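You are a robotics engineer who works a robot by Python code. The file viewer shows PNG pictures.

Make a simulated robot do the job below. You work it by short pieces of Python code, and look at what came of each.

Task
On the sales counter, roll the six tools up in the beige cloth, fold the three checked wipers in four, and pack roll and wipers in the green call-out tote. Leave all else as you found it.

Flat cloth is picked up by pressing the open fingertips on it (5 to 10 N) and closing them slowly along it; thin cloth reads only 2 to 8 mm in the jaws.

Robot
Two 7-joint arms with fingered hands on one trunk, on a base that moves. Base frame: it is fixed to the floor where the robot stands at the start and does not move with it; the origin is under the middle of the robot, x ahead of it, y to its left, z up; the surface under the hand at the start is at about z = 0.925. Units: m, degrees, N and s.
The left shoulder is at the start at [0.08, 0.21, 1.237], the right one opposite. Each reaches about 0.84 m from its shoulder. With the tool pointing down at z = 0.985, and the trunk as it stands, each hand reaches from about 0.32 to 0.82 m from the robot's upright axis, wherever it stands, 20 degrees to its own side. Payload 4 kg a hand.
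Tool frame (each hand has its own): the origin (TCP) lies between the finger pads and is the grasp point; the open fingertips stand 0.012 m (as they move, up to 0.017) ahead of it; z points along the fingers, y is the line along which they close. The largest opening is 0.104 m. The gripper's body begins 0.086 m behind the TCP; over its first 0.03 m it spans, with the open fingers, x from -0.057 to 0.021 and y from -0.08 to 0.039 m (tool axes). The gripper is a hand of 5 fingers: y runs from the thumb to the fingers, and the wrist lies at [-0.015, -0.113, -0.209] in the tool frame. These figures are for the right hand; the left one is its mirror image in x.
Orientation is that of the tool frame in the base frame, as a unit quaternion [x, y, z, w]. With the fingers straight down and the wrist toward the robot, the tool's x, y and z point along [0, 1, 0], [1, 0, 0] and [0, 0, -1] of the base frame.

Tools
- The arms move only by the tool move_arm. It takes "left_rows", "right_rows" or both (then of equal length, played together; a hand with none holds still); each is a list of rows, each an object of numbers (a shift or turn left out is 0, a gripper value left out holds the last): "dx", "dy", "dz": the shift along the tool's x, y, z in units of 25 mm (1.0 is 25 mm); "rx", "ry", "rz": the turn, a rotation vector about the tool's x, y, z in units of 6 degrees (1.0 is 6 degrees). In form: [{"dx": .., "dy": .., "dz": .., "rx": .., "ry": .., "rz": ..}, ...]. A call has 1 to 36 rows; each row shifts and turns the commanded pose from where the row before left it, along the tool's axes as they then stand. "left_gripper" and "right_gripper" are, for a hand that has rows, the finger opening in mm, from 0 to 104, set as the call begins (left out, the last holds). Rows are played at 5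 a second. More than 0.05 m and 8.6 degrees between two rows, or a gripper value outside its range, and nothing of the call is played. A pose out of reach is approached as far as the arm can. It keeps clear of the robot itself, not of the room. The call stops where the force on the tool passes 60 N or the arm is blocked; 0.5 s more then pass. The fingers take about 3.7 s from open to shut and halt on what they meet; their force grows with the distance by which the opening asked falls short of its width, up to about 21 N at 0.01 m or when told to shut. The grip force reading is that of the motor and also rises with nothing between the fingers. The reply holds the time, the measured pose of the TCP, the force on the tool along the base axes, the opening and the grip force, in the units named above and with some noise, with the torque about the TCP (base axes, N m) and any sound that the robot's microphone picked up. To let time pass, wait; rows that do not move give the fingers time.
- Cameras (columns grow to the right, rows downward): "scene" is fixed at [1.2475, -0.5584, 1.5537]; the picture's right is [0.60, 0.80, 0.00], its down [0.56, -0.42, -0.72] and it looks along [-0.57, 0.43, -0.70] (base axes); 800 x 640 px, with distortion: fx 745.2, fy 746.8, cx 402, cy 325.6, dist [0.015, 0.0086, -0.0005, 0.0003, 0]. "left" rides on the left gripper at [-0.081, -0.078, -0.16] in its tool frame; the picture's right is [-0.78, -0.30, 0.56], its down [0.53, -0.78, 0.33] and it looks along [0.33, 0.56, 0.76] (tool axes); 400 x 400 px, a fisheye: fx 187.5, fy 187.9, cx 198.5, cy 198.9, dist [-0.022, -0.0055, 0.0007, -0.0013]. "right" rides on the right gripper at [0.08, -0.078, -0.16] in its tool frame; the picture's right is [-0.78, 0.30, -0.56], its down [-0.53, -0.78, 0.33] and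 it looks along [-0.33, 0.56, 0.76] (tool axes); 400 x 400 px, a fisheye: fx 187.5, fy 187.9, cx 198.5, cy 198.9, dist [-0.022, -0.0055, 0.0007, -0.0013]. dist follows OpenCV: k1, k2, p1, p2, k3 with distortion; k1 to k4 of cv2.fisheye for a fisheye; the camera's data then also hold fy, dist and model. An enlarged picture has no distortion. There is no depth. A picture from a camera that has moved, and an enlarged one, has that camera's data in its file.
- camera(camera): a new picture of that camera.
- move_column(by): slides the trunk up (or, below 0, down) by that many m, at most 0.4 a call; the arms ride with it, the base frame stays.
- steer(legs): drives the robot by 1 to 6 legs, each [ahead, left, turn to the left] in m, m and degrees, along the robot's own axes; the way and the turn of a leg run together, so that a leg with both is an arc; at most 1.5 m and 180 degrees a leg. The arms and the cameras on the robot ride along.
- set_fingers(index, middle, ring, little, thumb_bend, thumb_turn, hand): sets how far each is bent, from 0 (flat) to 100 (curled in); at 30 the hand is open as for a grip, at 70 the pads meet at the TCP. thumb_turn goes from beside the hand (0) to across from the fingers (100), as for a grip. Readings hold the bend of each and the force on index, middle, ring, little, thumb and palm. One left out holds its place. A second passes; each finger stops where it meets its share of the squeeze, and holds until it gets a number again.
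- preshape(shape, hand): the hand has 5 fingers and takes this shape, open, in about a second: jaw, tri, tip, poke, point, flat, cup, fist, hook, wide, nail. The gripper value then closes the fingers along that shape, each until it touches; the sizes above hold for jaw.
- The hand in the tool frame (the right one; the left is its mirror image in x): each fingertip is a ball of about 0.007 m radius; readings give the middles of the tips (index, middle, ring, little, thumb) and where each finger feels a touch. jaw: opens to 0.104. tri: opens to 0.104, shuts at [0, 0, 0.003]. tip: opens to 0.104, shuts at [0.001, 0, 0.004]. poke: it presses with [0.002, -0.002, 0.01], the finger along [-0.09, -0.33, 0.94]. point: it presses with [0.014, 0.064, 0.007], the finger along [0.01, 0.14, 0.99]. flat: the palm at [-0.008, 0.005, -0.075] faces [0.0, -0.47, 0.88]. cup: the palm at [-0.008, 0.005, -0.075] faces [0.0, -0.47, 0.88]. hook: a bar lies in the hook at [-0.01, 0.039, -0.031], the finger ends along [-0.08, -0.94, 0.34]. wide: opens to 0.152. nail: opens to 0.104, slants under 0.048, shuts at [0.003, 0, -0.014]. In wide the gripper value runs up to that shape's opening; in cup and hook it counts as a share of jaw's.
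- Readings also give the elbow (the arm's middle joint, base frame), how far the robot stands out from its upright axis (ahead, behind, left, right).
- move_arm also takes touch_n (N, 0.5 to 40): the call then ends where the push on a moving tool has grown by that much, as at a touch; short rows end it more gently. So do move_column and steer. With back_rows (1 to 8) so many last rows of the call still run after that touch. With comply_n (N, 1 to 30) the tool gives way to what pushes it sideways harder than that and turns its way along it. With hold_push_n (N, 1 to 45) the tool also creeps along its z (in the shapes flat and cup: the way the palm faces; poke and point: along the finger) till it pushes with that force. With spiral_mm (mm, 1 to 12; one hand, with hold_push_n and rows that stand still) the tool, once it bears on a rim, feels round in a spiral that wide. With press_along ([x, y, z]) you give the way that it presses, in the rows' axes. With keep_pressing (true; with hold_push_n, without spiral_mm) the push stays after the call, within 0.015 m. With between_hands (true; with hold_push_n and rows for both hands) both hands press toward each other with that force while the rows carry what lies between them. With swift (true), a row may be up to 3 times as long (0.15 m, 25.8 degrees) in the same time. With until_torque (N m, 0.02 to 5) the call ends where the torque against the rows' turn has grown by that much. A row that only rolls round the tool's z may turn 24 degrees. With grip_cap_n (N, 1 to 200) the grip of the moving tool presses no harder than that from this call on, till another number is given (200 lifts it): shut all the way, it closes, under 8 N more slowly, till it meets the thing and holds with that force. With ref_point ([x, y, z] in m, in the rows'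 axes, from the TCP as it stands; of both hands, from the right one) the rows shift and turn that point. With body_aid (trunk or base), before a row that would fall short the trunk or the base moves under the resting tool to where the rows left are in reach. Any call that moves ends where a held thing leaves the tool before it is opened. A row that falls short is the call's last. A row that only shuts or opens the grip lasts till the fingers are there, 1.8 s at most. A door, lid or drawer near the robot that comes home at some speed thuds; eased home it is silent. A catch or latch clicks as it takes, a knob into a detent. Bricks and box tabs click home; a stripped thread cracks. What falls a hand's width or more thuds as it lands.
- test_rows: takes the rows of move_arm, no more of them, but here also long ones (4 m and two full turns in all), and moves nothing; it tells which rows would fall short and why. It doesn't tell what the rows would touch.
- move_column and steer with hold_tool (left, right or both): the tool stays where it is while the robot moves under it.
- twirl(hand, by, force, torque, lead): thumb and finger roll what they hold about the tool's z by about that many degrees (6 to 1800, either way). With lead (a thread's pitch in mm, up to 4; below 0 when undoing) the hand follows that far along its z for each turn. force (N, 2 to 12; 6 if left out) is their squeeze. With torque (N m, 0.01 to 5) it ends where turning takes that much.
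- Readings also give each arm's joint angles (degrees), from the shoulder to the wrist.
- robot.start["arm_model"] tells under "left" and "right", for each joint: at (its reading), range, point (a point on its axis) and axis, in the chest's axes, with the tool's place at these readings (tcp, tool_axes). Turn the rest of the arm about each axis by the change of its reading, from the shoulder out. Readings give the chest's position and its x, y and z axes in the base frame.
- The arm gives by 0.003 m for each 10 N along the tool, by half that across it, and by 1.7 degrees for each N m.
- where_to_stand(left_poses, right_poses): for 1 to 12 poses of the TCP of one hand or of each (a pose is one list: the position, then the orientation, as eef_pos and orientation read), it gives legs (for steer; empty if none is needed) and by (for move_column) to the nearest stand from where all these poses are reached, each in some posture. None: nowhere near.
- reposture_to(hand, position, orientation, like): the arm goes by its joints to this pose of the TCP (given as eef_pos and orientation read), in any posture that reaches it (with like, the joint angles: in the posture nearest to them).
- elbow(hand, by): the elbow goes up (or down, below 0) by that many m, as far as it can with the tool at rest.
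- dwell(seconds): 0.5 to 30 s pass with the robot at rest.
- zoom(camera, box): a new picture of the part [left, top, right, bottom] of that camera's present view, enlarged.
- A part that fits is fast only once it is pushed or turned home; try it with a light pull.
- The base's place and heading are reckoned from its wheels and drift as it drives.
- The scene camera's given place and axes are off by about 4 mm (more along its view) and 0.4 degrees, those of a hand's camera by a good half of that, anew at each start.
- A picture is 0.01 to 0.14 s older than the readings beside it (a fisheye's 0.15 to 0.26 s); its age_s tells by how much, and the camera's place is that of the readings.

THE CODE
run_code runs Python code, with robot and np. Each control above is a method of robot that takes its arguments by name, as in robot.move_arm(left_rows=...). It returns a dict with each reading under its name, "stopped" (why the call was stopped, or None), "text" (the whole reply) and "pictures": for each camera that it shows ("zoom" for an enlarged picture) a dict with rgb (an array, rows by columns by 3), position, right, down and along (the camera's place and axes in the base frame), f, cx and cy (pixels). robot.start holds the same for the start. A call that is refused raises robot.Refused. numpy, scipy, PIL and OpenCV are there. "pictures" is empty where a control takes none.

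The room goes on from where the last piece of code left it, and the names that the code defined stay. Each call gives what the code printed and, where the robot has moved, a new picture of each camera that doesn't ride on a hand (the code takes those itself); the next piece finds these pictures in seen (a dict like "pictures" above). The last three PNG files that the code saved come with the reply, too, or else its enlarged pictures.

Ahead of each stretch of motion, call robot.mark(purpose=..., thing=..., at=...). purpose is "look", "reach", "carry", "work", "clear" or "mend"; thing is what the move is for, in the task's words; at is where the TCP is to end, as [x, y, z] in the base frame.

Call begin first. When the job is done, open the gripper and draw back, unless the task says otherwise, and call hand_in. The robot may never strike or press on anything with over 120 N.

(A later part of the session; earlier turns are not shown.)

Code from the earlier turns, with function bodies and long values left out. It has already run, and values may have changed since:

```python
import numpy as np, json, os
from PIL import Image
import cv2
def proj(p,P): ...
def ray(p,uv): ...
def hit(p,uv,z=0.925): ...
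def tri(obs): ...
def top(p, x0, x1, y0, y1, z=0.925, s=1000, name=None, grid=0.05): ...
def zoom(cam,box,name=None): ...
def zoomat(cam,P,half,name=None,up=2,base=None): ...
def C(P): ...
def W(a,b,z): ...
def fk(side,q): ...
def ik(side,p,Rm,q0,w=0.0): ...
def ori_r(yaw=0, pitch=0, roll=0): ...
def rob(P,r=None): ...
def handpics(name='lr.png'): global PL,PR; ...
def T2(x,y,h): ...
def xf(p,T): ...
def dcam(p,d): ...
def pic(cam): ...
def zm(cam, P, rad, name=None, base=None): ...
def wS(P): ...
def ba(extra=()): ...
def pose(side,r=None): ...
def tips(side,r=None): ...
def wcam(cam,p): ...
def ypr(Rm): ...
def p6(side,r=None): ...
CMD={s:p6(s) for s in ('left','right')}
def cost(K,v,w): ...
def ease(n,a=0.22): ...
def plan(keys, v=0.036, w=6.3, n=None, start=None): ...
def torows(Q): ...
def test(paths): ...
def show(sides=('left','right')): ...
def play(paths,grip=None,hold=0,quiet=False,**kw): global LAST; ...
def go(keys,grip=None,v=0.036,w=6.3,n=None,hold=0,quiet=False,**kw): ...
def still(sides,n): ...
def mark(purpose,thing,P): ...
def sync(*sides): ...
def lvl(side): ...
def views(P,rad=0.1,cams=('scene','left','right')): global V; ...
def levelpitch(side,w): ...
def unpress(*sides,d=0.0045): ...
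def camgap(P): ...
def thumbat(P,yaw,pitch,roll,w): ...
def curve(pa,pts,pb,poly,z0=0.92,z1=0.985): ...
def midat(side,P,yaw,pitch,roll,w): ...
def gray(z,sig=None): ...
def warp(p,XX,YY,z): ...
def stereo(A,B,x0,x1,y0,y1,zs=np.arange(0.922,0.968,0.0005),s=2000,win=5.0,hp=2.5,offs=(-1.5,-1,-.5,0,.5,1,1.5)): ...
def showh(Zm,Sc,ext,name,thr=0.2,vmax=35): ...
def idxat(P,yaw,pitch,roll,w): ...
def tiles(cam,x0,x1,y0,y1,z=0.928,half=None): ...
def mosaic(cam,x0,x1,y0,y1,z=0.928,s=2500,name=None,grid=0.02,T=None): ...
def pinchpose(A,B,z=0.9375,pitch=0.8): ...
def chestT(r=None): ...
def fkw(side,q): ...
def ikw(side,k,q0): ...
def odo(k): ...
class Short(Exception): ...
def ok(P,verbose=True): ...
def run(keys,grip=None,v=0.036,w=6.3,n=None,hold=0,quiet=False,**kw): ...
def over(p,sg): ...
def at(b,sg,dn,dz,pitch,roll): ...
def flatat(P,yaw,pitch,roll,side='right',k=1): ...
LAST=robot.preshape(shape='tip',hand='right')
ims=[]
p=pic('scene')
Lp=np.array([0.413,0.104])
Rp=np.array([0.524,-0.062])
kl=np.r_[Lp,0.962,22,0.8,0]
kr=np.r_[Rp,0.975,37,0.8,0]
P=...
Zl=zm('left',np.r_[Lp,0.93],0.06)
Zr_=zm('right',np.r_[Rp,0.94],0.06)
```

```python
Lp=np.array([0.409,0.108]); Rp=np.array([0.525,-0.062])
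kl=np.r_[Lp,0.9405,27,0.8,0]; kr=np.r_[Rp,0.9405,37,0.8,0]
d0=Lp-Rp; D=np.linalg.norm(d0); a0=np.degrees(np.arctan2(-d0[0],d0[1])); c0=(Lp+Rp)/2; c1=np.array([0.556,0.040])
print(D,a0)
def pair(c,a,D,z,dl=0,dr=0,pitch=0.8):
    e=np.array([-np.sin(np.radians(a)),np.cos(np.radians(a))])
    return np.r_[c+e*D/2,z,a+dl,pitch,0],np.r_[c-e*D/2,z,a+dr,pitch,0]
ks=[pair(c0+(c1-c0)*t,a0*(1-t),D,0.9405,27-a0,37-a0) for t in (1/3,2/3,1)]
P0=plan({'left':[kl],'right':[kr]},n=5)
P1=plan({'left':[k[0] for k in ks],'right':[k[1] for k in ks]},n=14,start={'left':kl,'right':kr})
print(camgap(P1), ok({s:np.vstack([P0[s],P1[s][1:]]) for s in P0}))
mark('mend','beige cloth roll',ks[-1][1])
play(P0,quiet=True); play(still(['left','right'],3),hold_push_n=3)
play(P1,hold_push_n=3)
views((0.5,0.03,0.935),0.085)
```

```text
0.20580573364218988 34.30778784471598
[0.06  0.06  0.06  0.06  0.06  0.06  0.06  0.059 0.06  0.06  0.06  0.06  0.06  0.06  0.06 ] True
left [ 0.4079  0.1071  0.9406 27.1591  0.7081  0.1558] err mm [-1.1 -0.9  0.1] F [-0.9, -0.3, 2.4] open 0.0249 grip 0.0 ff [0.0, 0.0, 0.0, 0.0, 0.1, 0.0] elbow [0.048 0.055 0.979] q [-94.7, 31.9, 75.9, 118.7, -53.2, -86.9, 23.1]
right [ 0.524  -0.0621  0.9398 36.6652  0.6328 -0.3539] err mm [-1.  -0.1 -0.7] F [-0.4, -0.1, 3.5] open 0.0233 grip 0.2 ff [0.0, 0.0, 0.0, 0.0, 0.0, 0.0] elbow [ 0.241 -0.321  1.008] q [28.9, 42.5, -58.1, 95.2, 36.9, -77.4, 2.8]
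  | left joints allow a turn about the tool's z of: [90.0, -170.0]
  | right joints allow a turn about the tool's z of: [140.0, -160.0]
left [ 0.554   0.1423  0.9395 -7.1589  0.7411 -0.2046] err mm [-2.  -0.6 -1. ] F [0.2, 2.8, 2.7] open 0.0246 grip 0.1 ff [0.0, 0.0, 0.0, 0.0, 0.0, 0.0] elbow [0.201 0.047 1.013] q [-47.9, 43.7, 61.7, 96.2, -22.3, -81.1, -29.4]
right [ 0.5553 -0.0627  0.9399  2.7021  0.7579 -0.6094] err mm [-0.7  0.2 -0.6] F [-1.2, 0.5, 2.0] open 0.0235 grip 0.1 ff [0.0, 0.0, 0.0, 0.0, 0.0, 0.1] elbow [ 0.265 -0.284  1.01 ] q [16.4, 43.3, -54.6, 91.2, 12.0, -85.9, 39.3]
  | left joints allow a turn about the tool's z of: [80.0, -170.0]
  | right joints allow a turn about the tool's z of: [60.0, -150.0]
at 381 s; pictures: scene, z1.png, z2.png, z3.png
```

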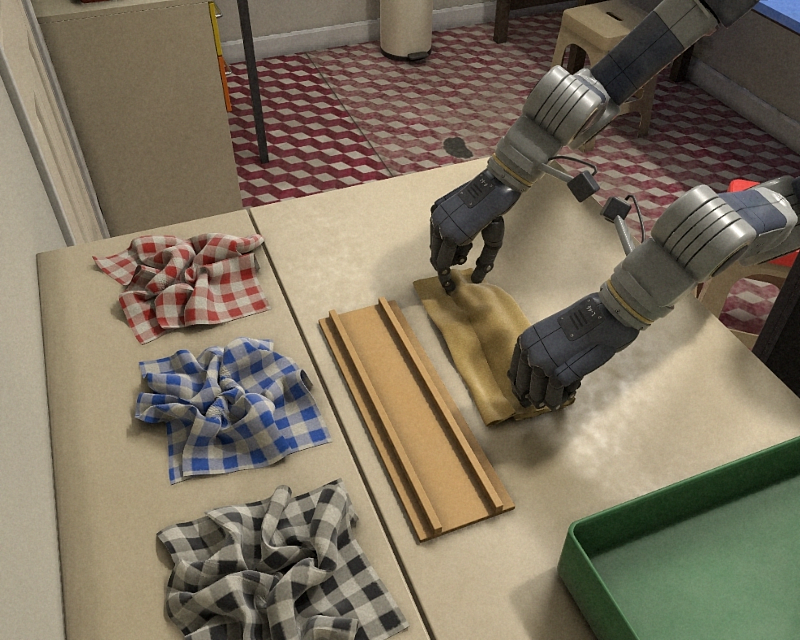

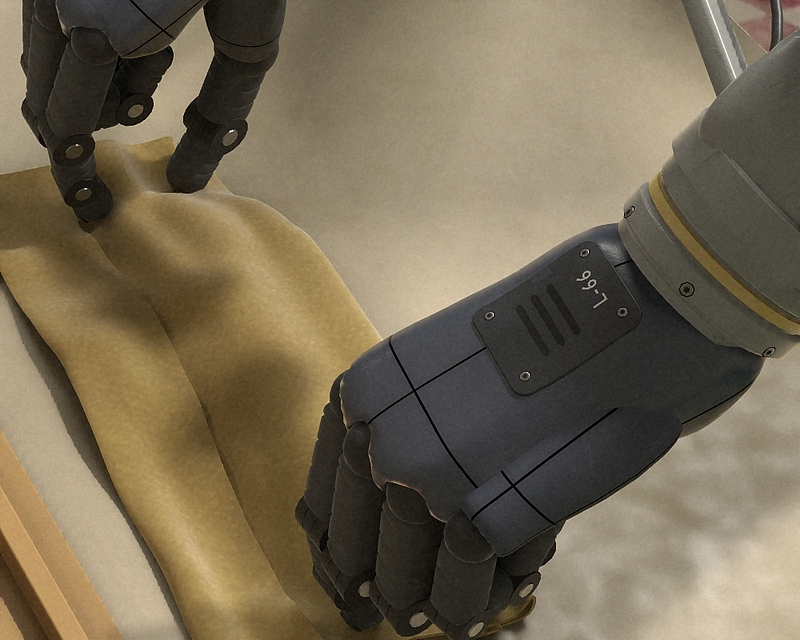

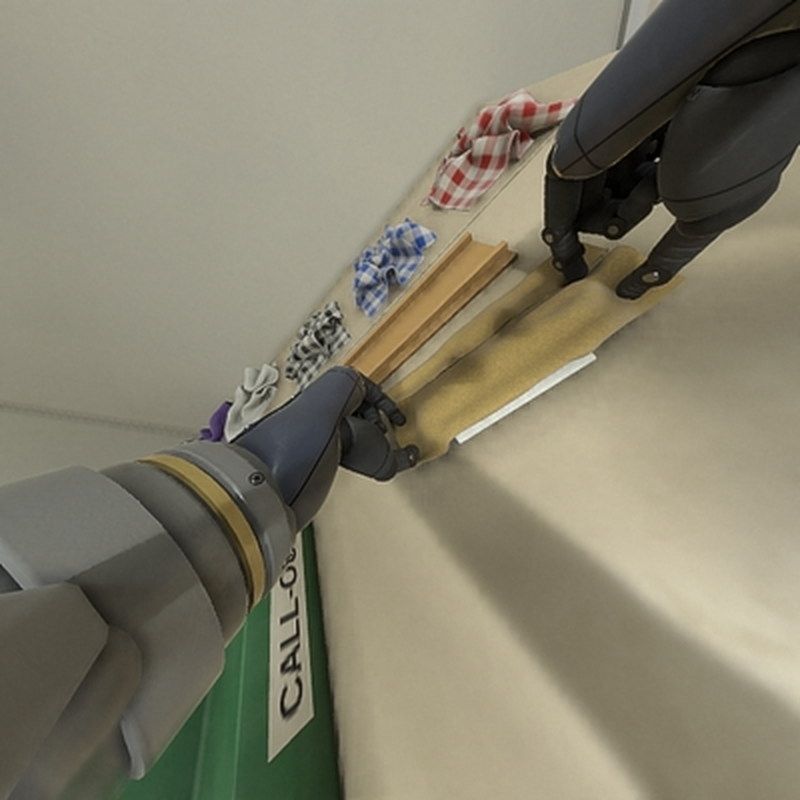

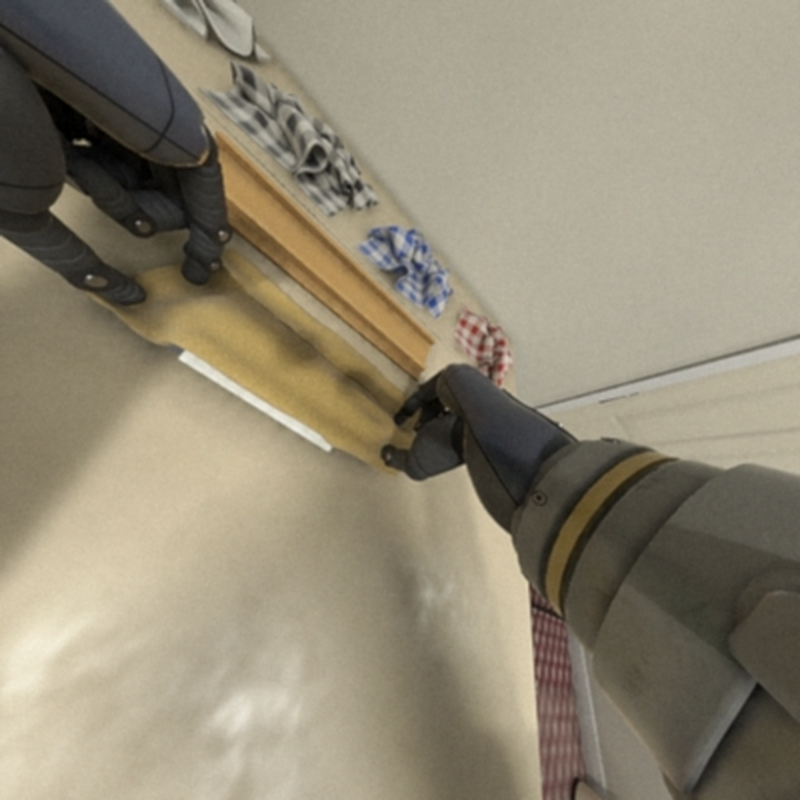

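```python
Za=zm('left',(0.515,0.095,0.93),0.028,'z1.png'); Zb_=zm('right',(0.515,-0.01,0.93),0.03,'z2.png'); Zc=zm('right',(0.515,0.09,0.93),0.03,'z3.png')
```

```text
at 381 s; pictures: z1.png, z2.png, z3.png
```

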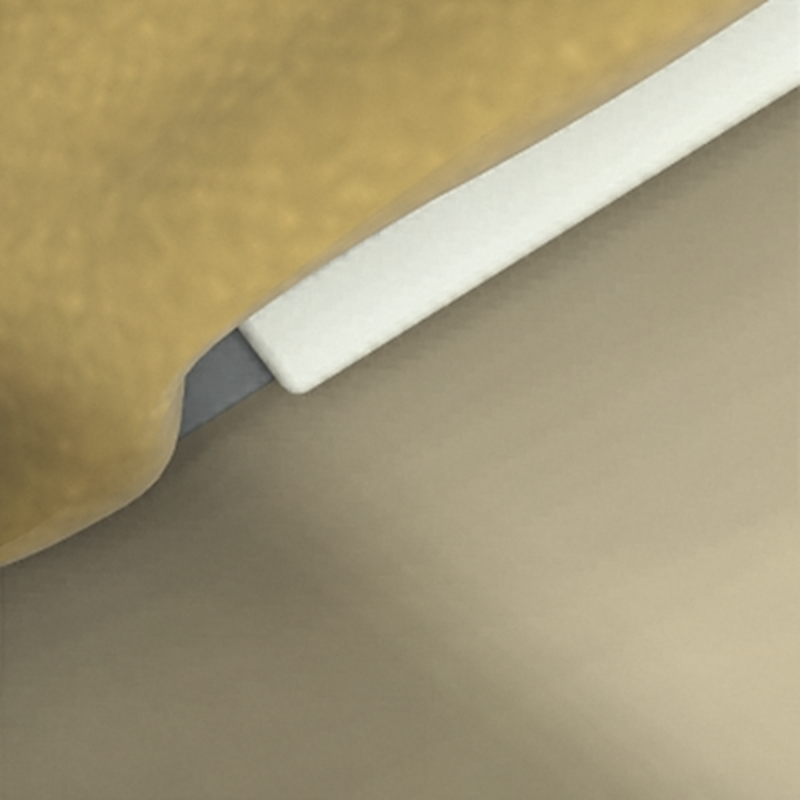

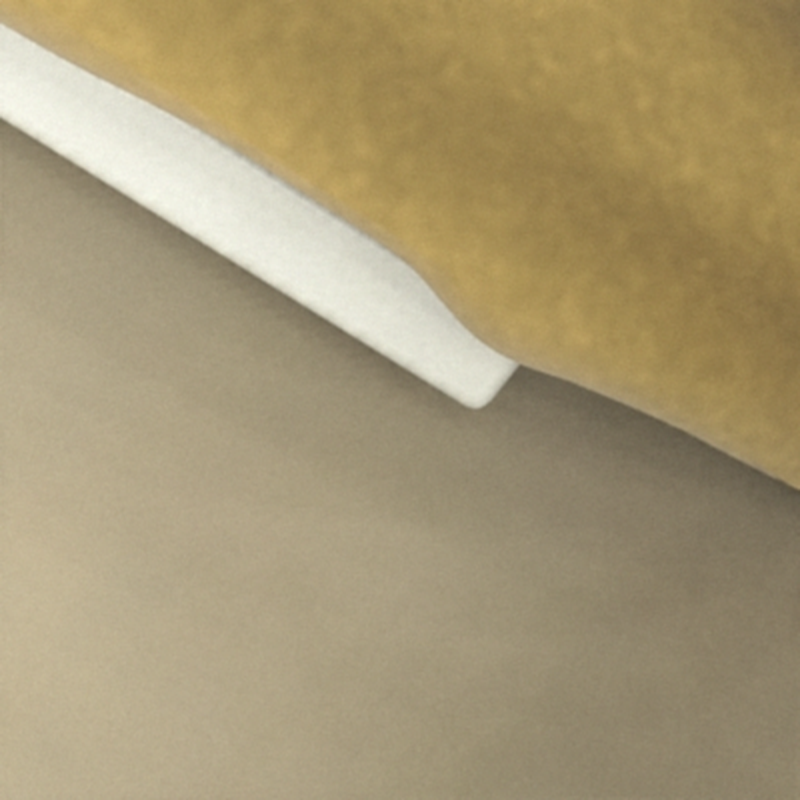

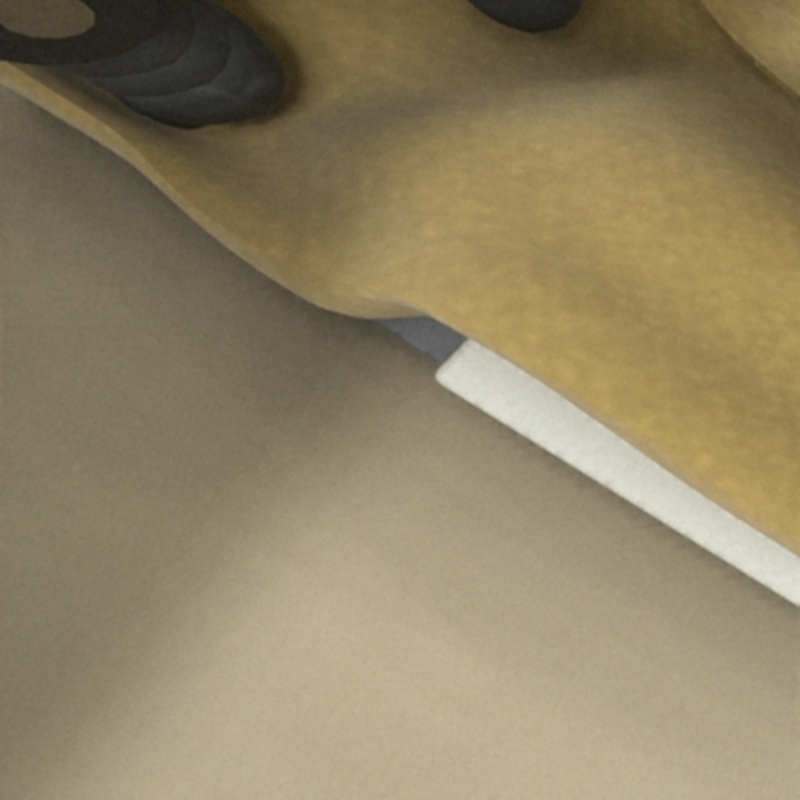

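```python
print(tri([(Za,(297,391)),(Zc,(438,378))]))
Zd=zm('left',(0.515,-0.01,0.93),0.03,'z1.png')
print(hit(Zb_,(478,406),0.929),hit(Zb_,(478,406),0.933),hit(Zb_,(0,120),0.929))
print(hit(Za,(297,391),0.933),hit(Za,(240,322),0.933),hit(Za,(185,400),0.93))
```

```text
(array([0.5156, 0.0995, 0.9336]), [0.0006041474182361769, 0.0006041474182361989])
[ 0.5121 -0.0143  0.929 ] [ 0.5112 -0.0136  0.933 ] [0.5135 0.0319 0.929 ]
[0.5151 0.0995 0.933 ] [0.5224 0.1002 0.933 ] [0.5208 0.1083 0.93  ]
at 381 s; pictures: z1.png
```

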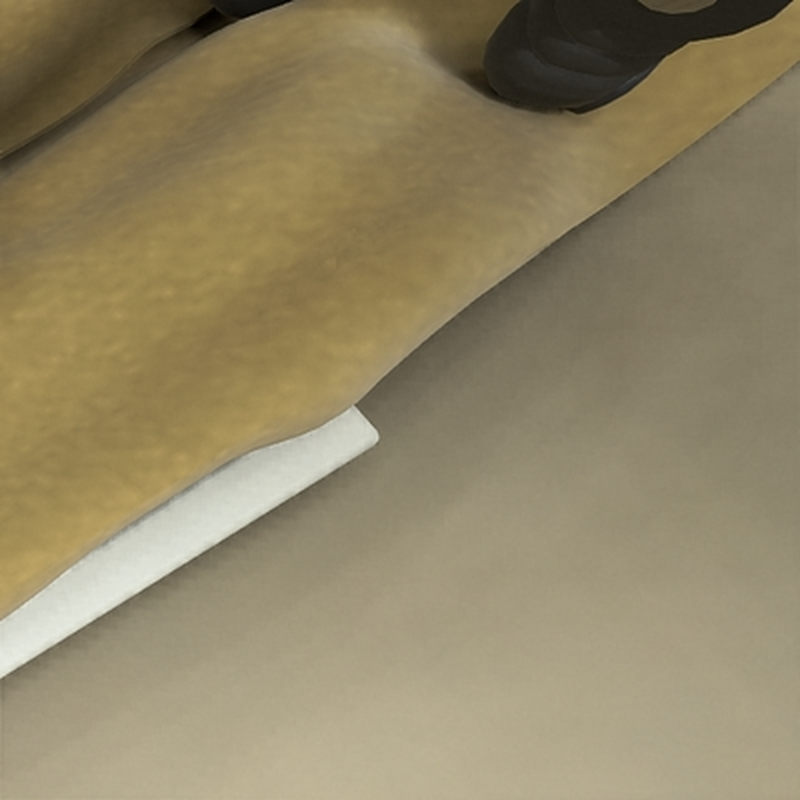

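```python
unpress('right',d=0.0008)
kt=idxat((0.5145,0.006,0.9425),15,0.8,0,24)
c=CMD['right']
P=plan({'right':[c+[-0.004,0.002,0.024,2,0,0],kt+[-0.004,-0.012,0.026,-3,0,0],kt+[-0.005,0,0.008,0,0,0],kt]})
print(camgap({'left':np.array([CMD['left']]*len(P['right'])),'right':P['right']}),ok(P))
mark('mend','white tool that came through the cloth',kt)
play(P); print(tips('right')[[0,4]])
zm('left',(0.515,0.006,0.935),0.035,'z1.png'); zm('right',(0.515,0.006,0.935),0.035,'z2.png');
```

```text
[0.058 0.062 0.062 0.073 0.078 0.07 ] True
right [ 0.4955  0.0017  0.9464 14.9865  1.146  -0.1135] err mm [-0.6  0.7  0.2] F [-1.4, -0.3, 1.8] open 0.0238 grip 0.0 ff [0.8, 0.0, 0.1, 0.0, 0.0, 0.0] elbow [ 0.259 -0.27   1.003] q [12.7, 40.7, -58.7, 99.4, 13.4, -87.9, 37.8]
  | right_touch: [[0.0036, 0.0199, 0.0116], -, -, -, -]
  | right joints allow a turn about the tool's z of: [50.0, -200.0]
[[ 0.5125  0.0068  0.9426]
 [ 0.4764 -0.0036  0.9426]]
at 383 s; pictures: scene, z1.png, z2.png
```

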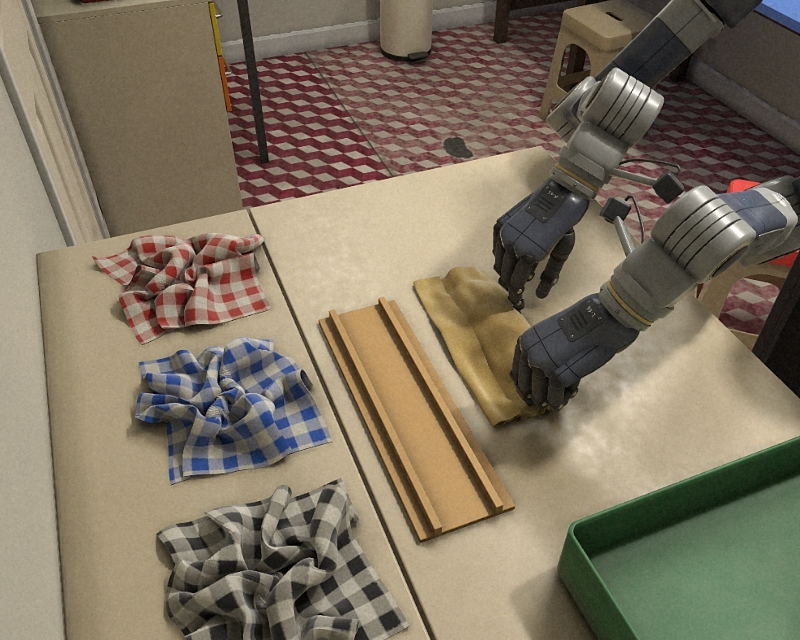

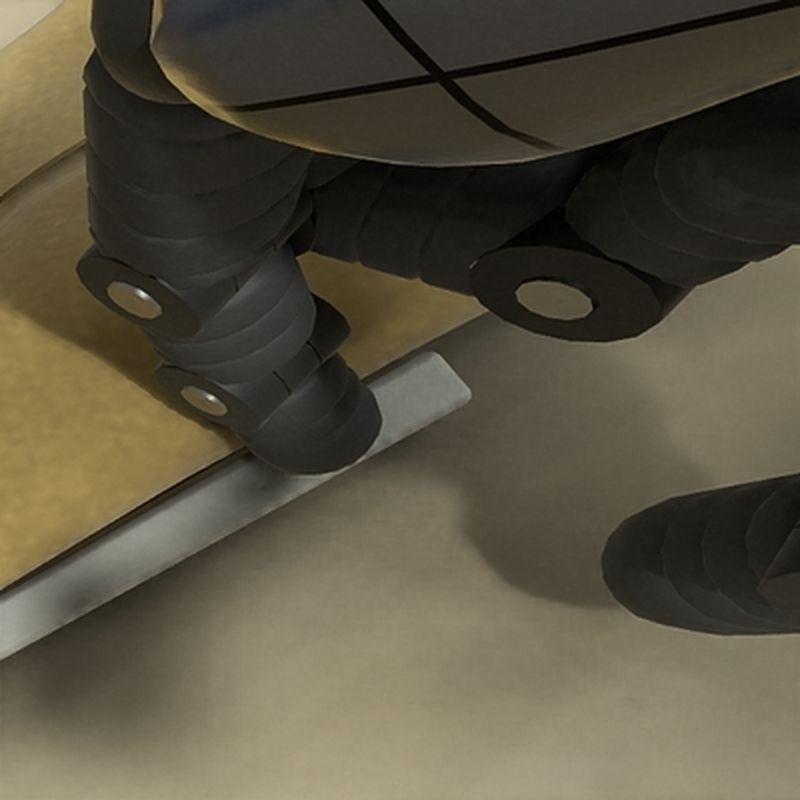

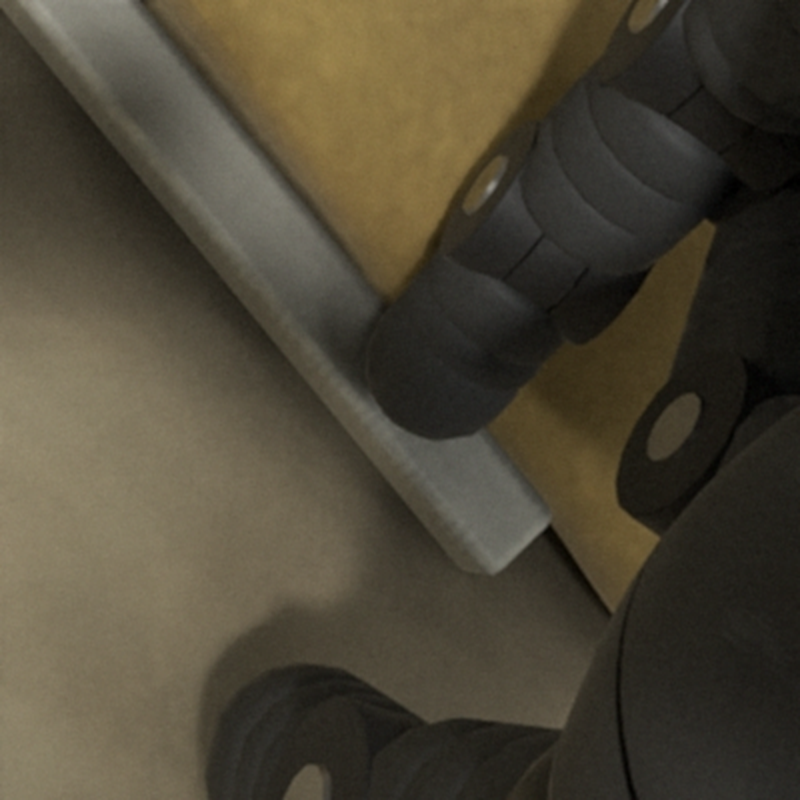

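```python
c=CMD['right'].copy()
k1=c+[0.0005,-0.001,-0.0008,0,0,0]; k2=c+[-0.002,-0.025,-0.0008,0,0,0]; k3=c+[-0.012,-0.06,-0.0008,0,0,0]
mark('mend','white tool that came through the cloth',k3)
run({'right':[k1]},n=1,quiet=True); print(LAST['right_finger forces'])
run({'right':[k2,k3]},n=8); print(tips('right')[[0,4]])
zm('left',(0.515,0.03,0.935),0.07,'z1.png'); zm('right',(0.51,-0.01,0.935),0.07,'z2.png');
```

```text
[3.3, 0.1, 0.0, 0.0, 0.1, 0.1]
right [ 0.4843 -0.059   0.9443 14.9854  1.1459  0.0011] err mm [ 0.2 -0.  -1.1] F [0.9, -0.4, 0.5] open 0.0255 grip 0.0 ff [0.1, 0.1, 0.1, 0.0, 0.0, 0.0] elbow [ 0.216 -0.296  0.983] q [25.4, 34.0, -59.4, 107.3, 14.2, -88.1, 28.1]
  | right joints allow a turn about the tool's z of: [50.0, -200.0]
[[ 0.5029 -0.0538  0.9406]
 [ 0.4652 -0.0643  0.9405]]
at 386 s; pictures: scene, z1.png, z2.png
```

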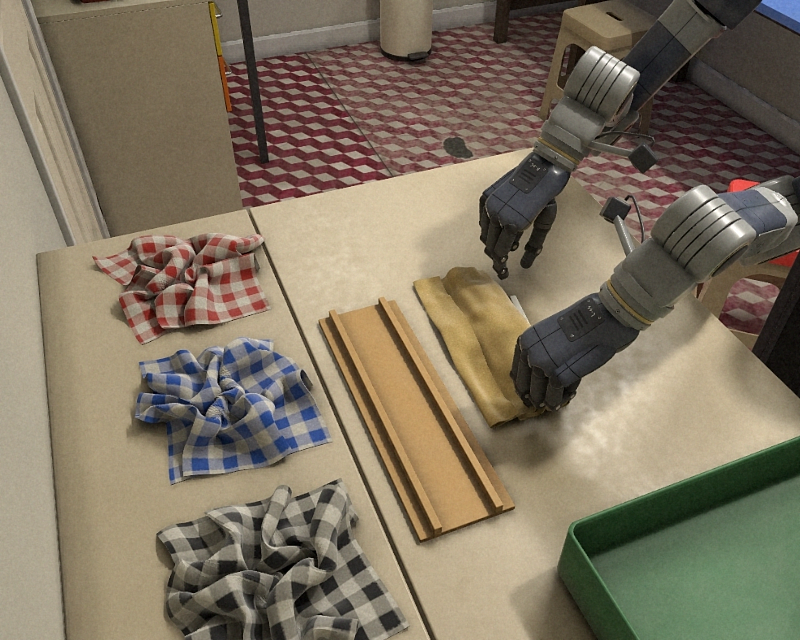

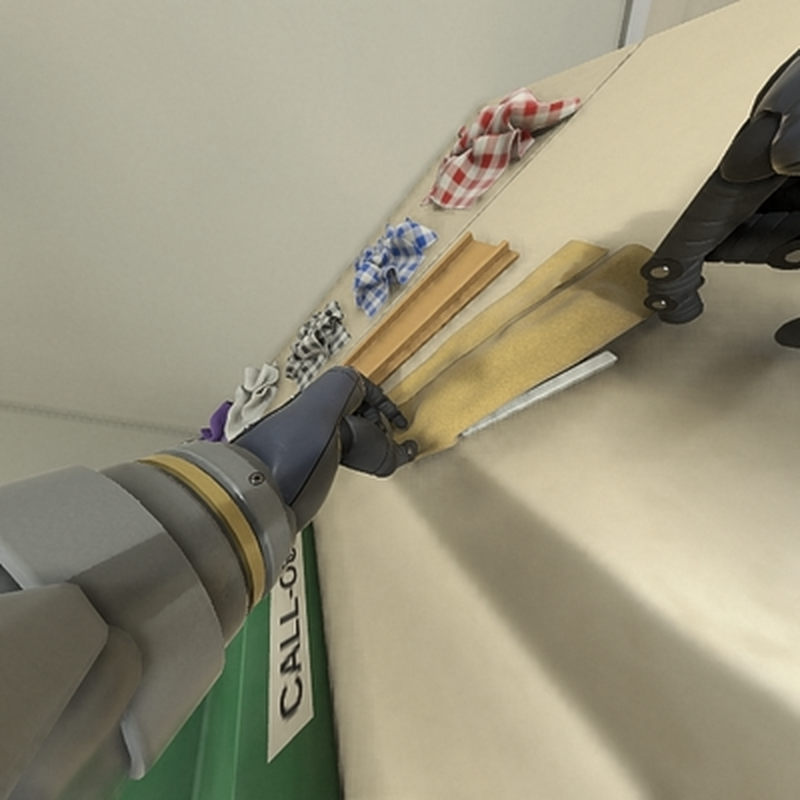

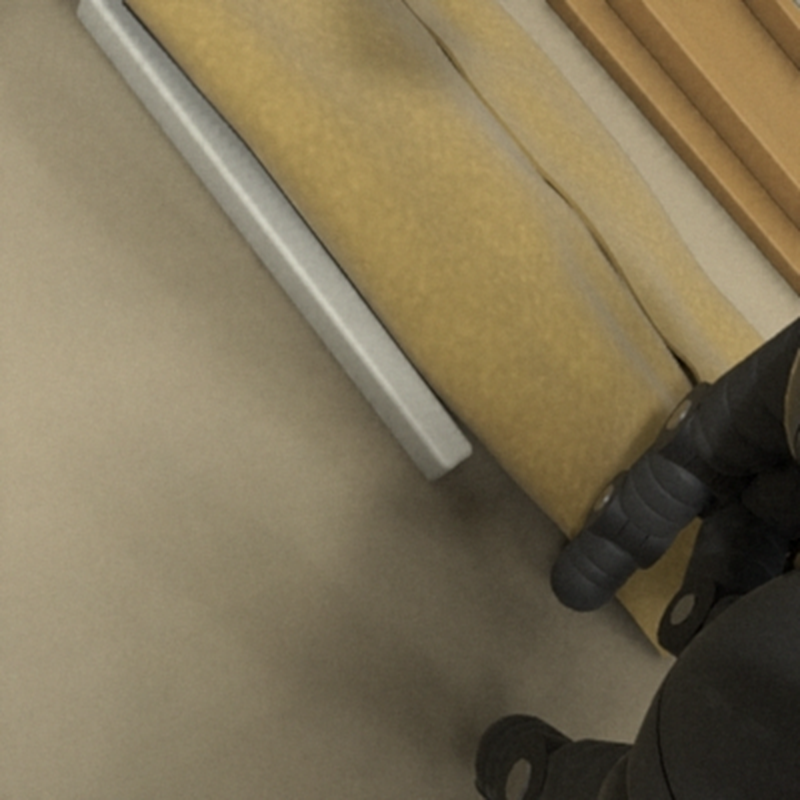

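```python
Za=zm('left',(0.505,-0.005,0.93),0.03,'z1.png'); Zb_=zm('right',(0.505,-0.005,0.93),0.03,'z2.png'); Zc=zm('left',(0.515,0.09,0.93),0.03,'z3.png')
```

```text
at 386 s; pictures: z1.png, z2.png, z3.png
```

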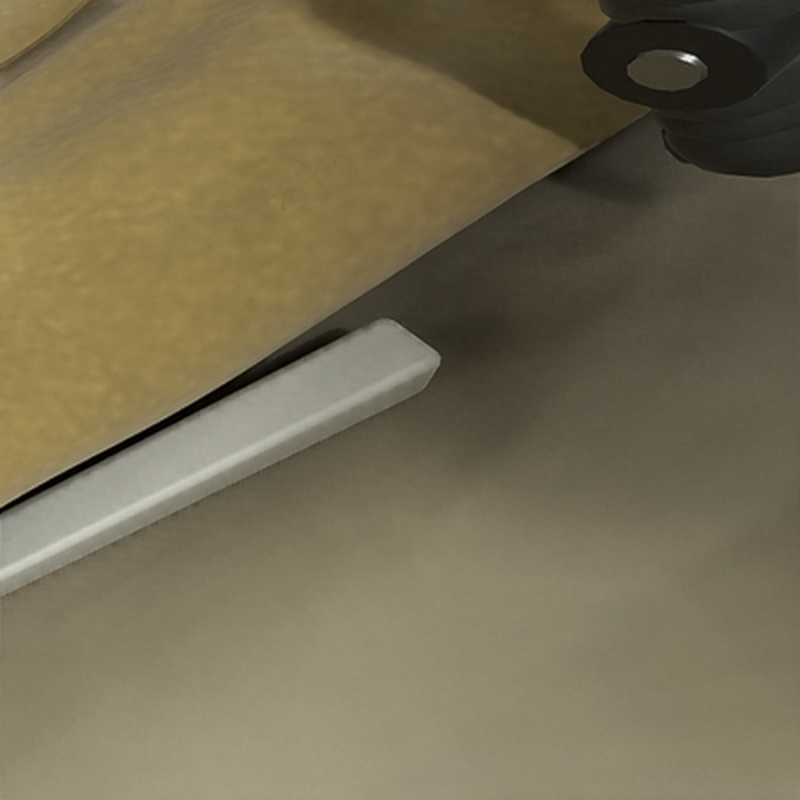

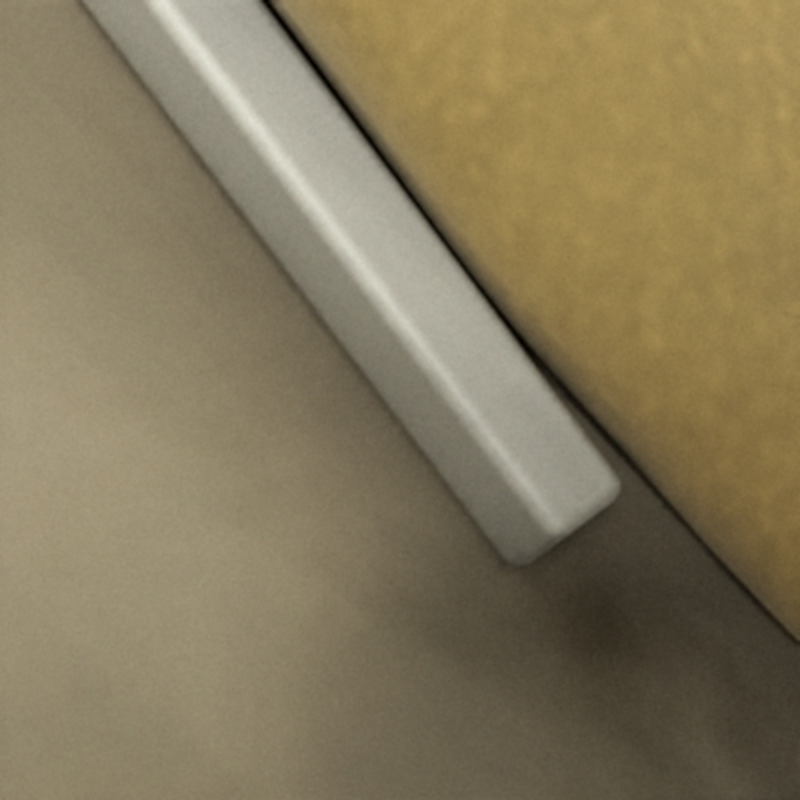

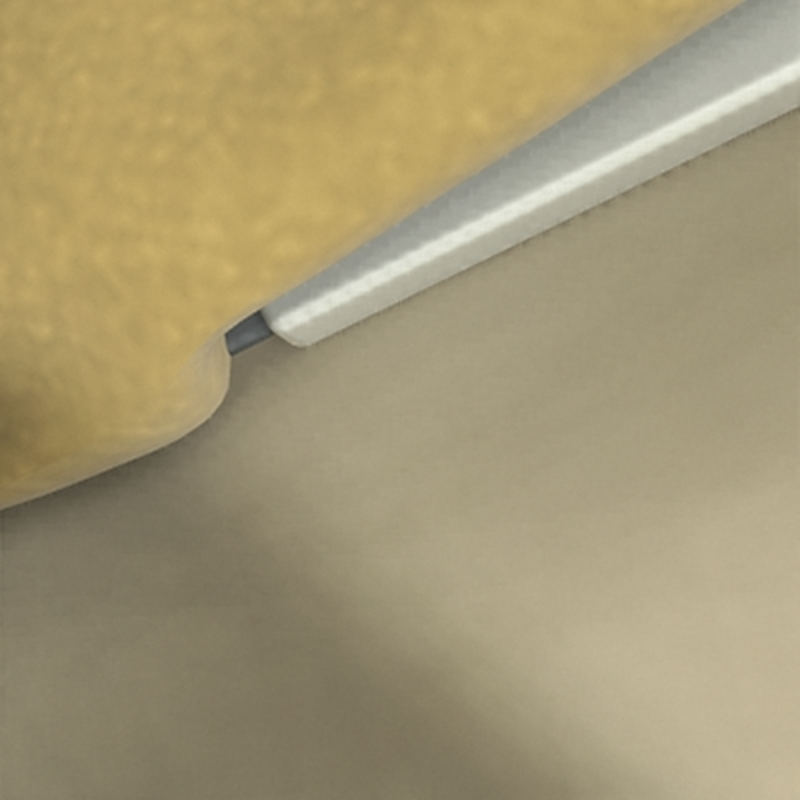

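```python
Ff,e=tri([(Za,(438,360)),(Zb_,(555,535))]); Fr,e2=tri([(Za,(388,320)),(Zb_,(618,487))]); Fl=hit(Zc,(274,330),Ff[2])
print(Ff,e,Fr,e2,Fl)
ax=(Fl-Ff); ax[2]=0; ax/=np.linalg.norm(ax); nn=np.array([ax[1],-ax[0],0]); yaw=np.degrees(np.arctan2(nn[1],nn[0])); print(yaw)
rear=Fr+ax*0.014; Ip=rear+nn*0.0095; Ip[2]=0.9338
kg=idxat(Ip,yaw+8,0.8,0,24); k0=kg.copy(); k0[:3]-=ax*0.026
mark('mend','white tool that came through the cloth',kg)
run({'right':[k0+[-0.003,0,0.001,3,0,0],kg]},n=6); print(tips('right')[[0,4]])
zm('right',(0.505,-0.005,0.93),0.035,'z2.png');
```

```text
[ 0.503  -0.019   0.9343] [0.0003408033419966337, 0.00034080334199672384] [ 0.5101 -0.02    0.9352] [0.0003728912180784879, 0.0003728912180784899] [0.5199 0.0933 0.9343]
-8.53995537480401
right [ 0.5024 -0.0075  0.9369 -0.658   1.1514  0.0436] err mm [-0.1 -0.1 -0.6] F [-0.6, 0.3, 0.8] open 0.0255 grip 0.0 ff [0.0, 0.0, 0.0, 0.0, 0.3, 0.0] elbow [ 0.261 -0.254  1.001] q [7.9, 40.2, -57.2, 96.5, 4.3, -93.9, 51.9]
  | right joints allow a turn about the tool's z of: [40.0, -210.0]
[[ 0.5217 -0.0075  0.9332]
 [ 0.4831 -0.0061  0.9331]]
at 388 s; pictures: scene, z2.png
```

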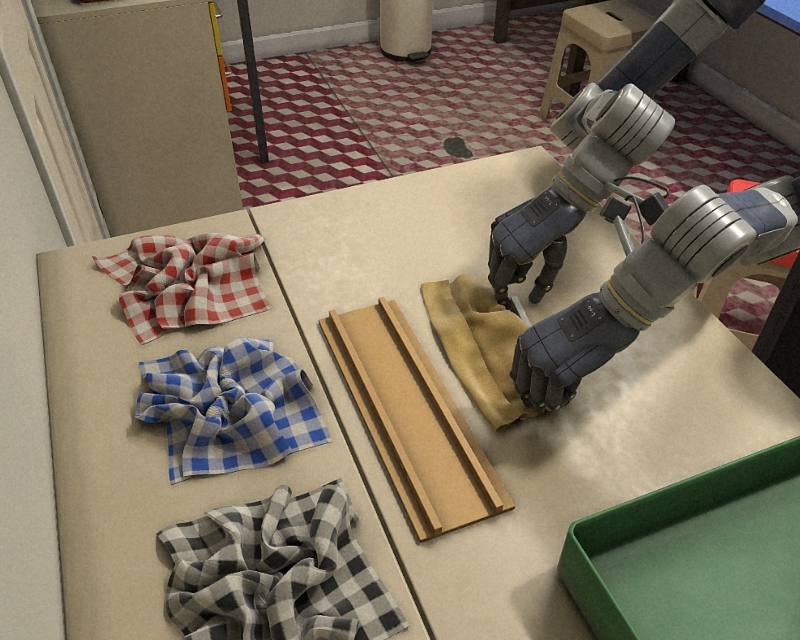

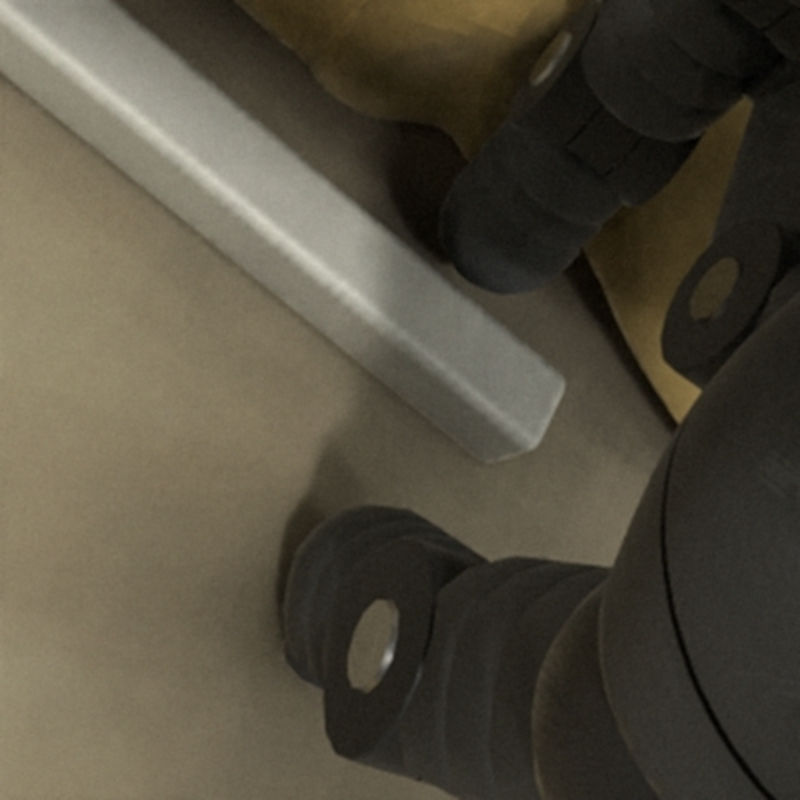

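```python
c=CMD['right'].copy()
k=c+[0.001,0,0.0003,-6,0,0]
go({'right':[k]},grip={'right':0},n=2,hold=3,grip_cap_n=6)
c=CMD['right'].copy()
k1=c+np.r_[-ax*0.05,0,0,0]+[-0.003,0,0.002,0,0,0]
mark('mend','white tool that came through the cloth',k1)
run({'right':[k1]},n=7)
zm('left',(0.515,0.05,0.935),0.06,'z1.png'); zm('right',(0.50,-0.01,0.935),0.07,'z2.png');
```

```text
right [ 0.5035 -0.0069  0.9371 -6.4646  0.9008  0.1716] err mm [-0.   0.5 -0.7] F [0.4, -1.2, 0.6] open 0.0057 grip 6.0 ff [5.4, 0.0, 0.0, 0.0, 5.5, 0.1] elbow [ 0.265 -0.245  1.002] q [5.1, 40.8, -55.9, 94.8, 2.0, -96.9, 57.2]
  | right_touch: [[0.0004, 0.004, 0.0038], -, -, -, [0.0002, -0.0027, 0.0029]]
  | right joints allow a turn about the tool's z of: [40.0, -210.0]
right [ 0.493  -0.0566  0.9388 -6.4646  0.9008  0.1716] err mm [-0.1  0.2 -1. ] F [0.2, -0.3, -0.8] open 0.0033 grip 5.6 ff [5.7, 0.0, 0.0, 0.0, 5.6, 0.1] elbow [ 0.237 -0.274  0.987] q [15.6, 36.0, -58.0, 102.9, 1.7, -97.1, 51.0]
  | right_touch: [[0.0026, 0.004, 0.0038], -, -, -, [0.0005, -0.0047, 0.0037]]
  | right joints allow a turn about the tool's z of: [30.0, -220.0]
at 392 s; pictures: scene, z1.png, z2.png
```

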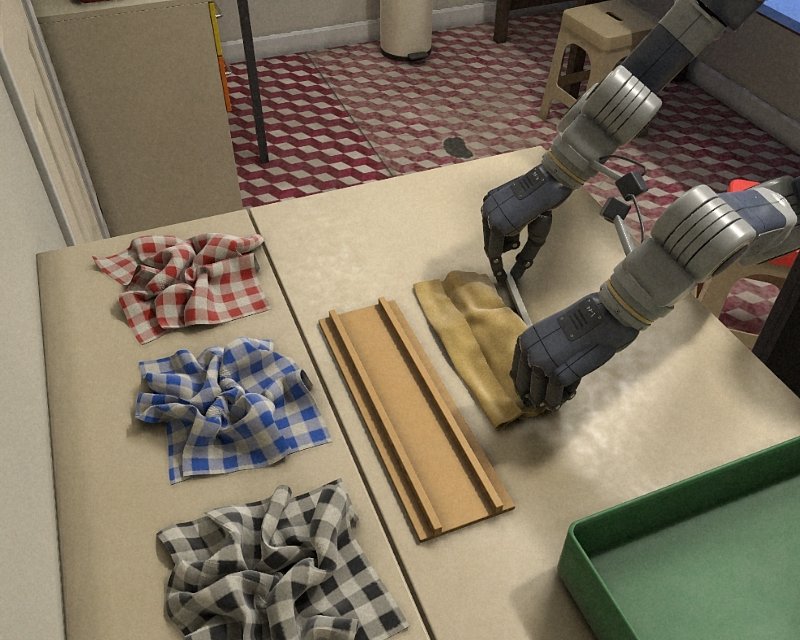

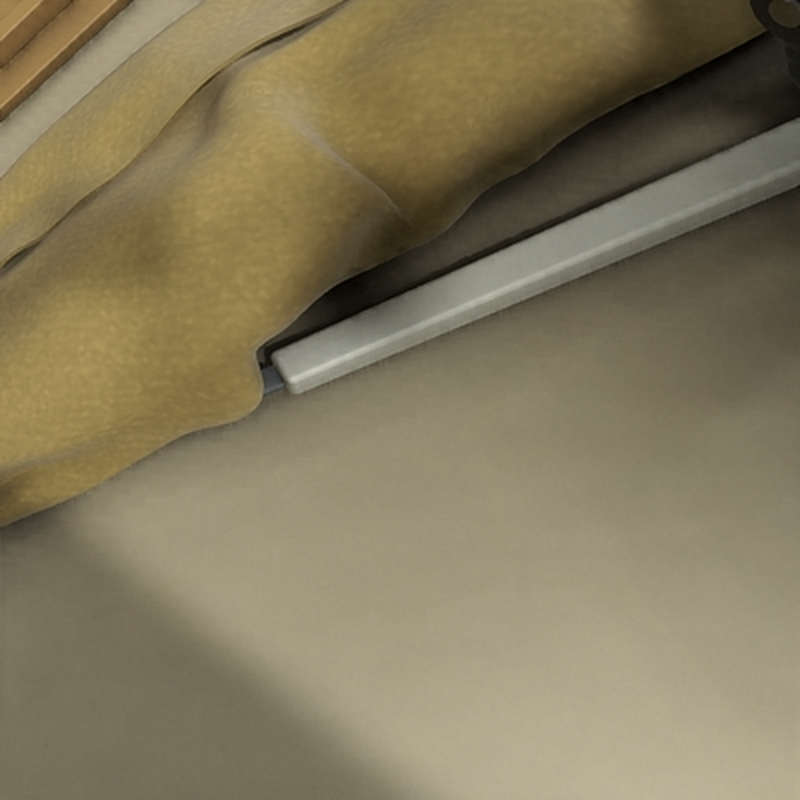

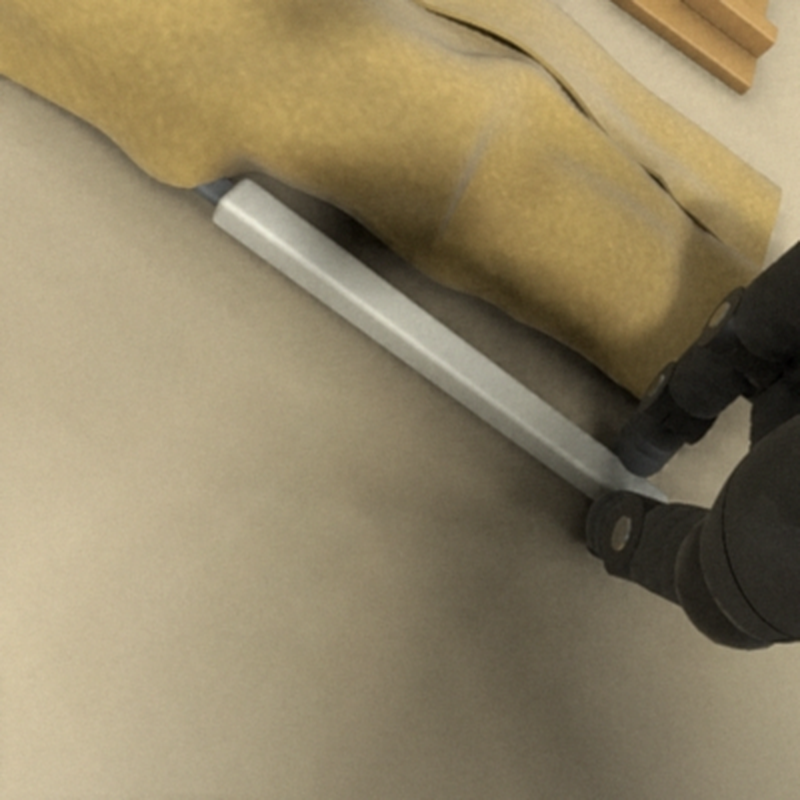

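```python
show()
zm('scene',(0.54,0.08,0.935),0.09,'z1.png'); zm('left',(0.535,0.11,0.935),0.05,'z2.png'); zm('right',(0.52,0.08,0.935),0.05,'z3.png');
```

```text
left [ 0.5545  0.1422  0.9393 -7.0464  0.7411 -0.2054] err mm [-1.5 -0.7 -1.2] F [-1.1, 2.1, 3.3] open 0.0165 grip 0.6 ff [0.0, 0.1, 0.0, 0.0, 0.0, 0.0] elbow [0.201 0.047 1.013] q [-48.0, 43.7, 61.7, 96.2, -22.3, -81.1, -29.3]
right [ 0.493  -0.0566  0.9388 -6.4646  0.9008  0.1716] err mm [-0.1  0.2 -1. ] F [0.2, -0.3, -0.8] open 0.0033 grip 5.6 ff [5.7, 0.0, 0.0, 0.0, 5.6, 0.1] elbow [ 0.237 -0.274  0.987] q [15.6, 36.0, -58.0, 102.9, 1.7, -97.1, 51.0]
  | right_touch: [[0.0026, 0.004, 0.0038], -, -, -, [0.0005, -0.0047, 0.0037]]
  | right joints allow a turn about the tool's z of: [30.0, -220.0]
at 397 s; pictures: z1.png, z2.png, z3.png
```

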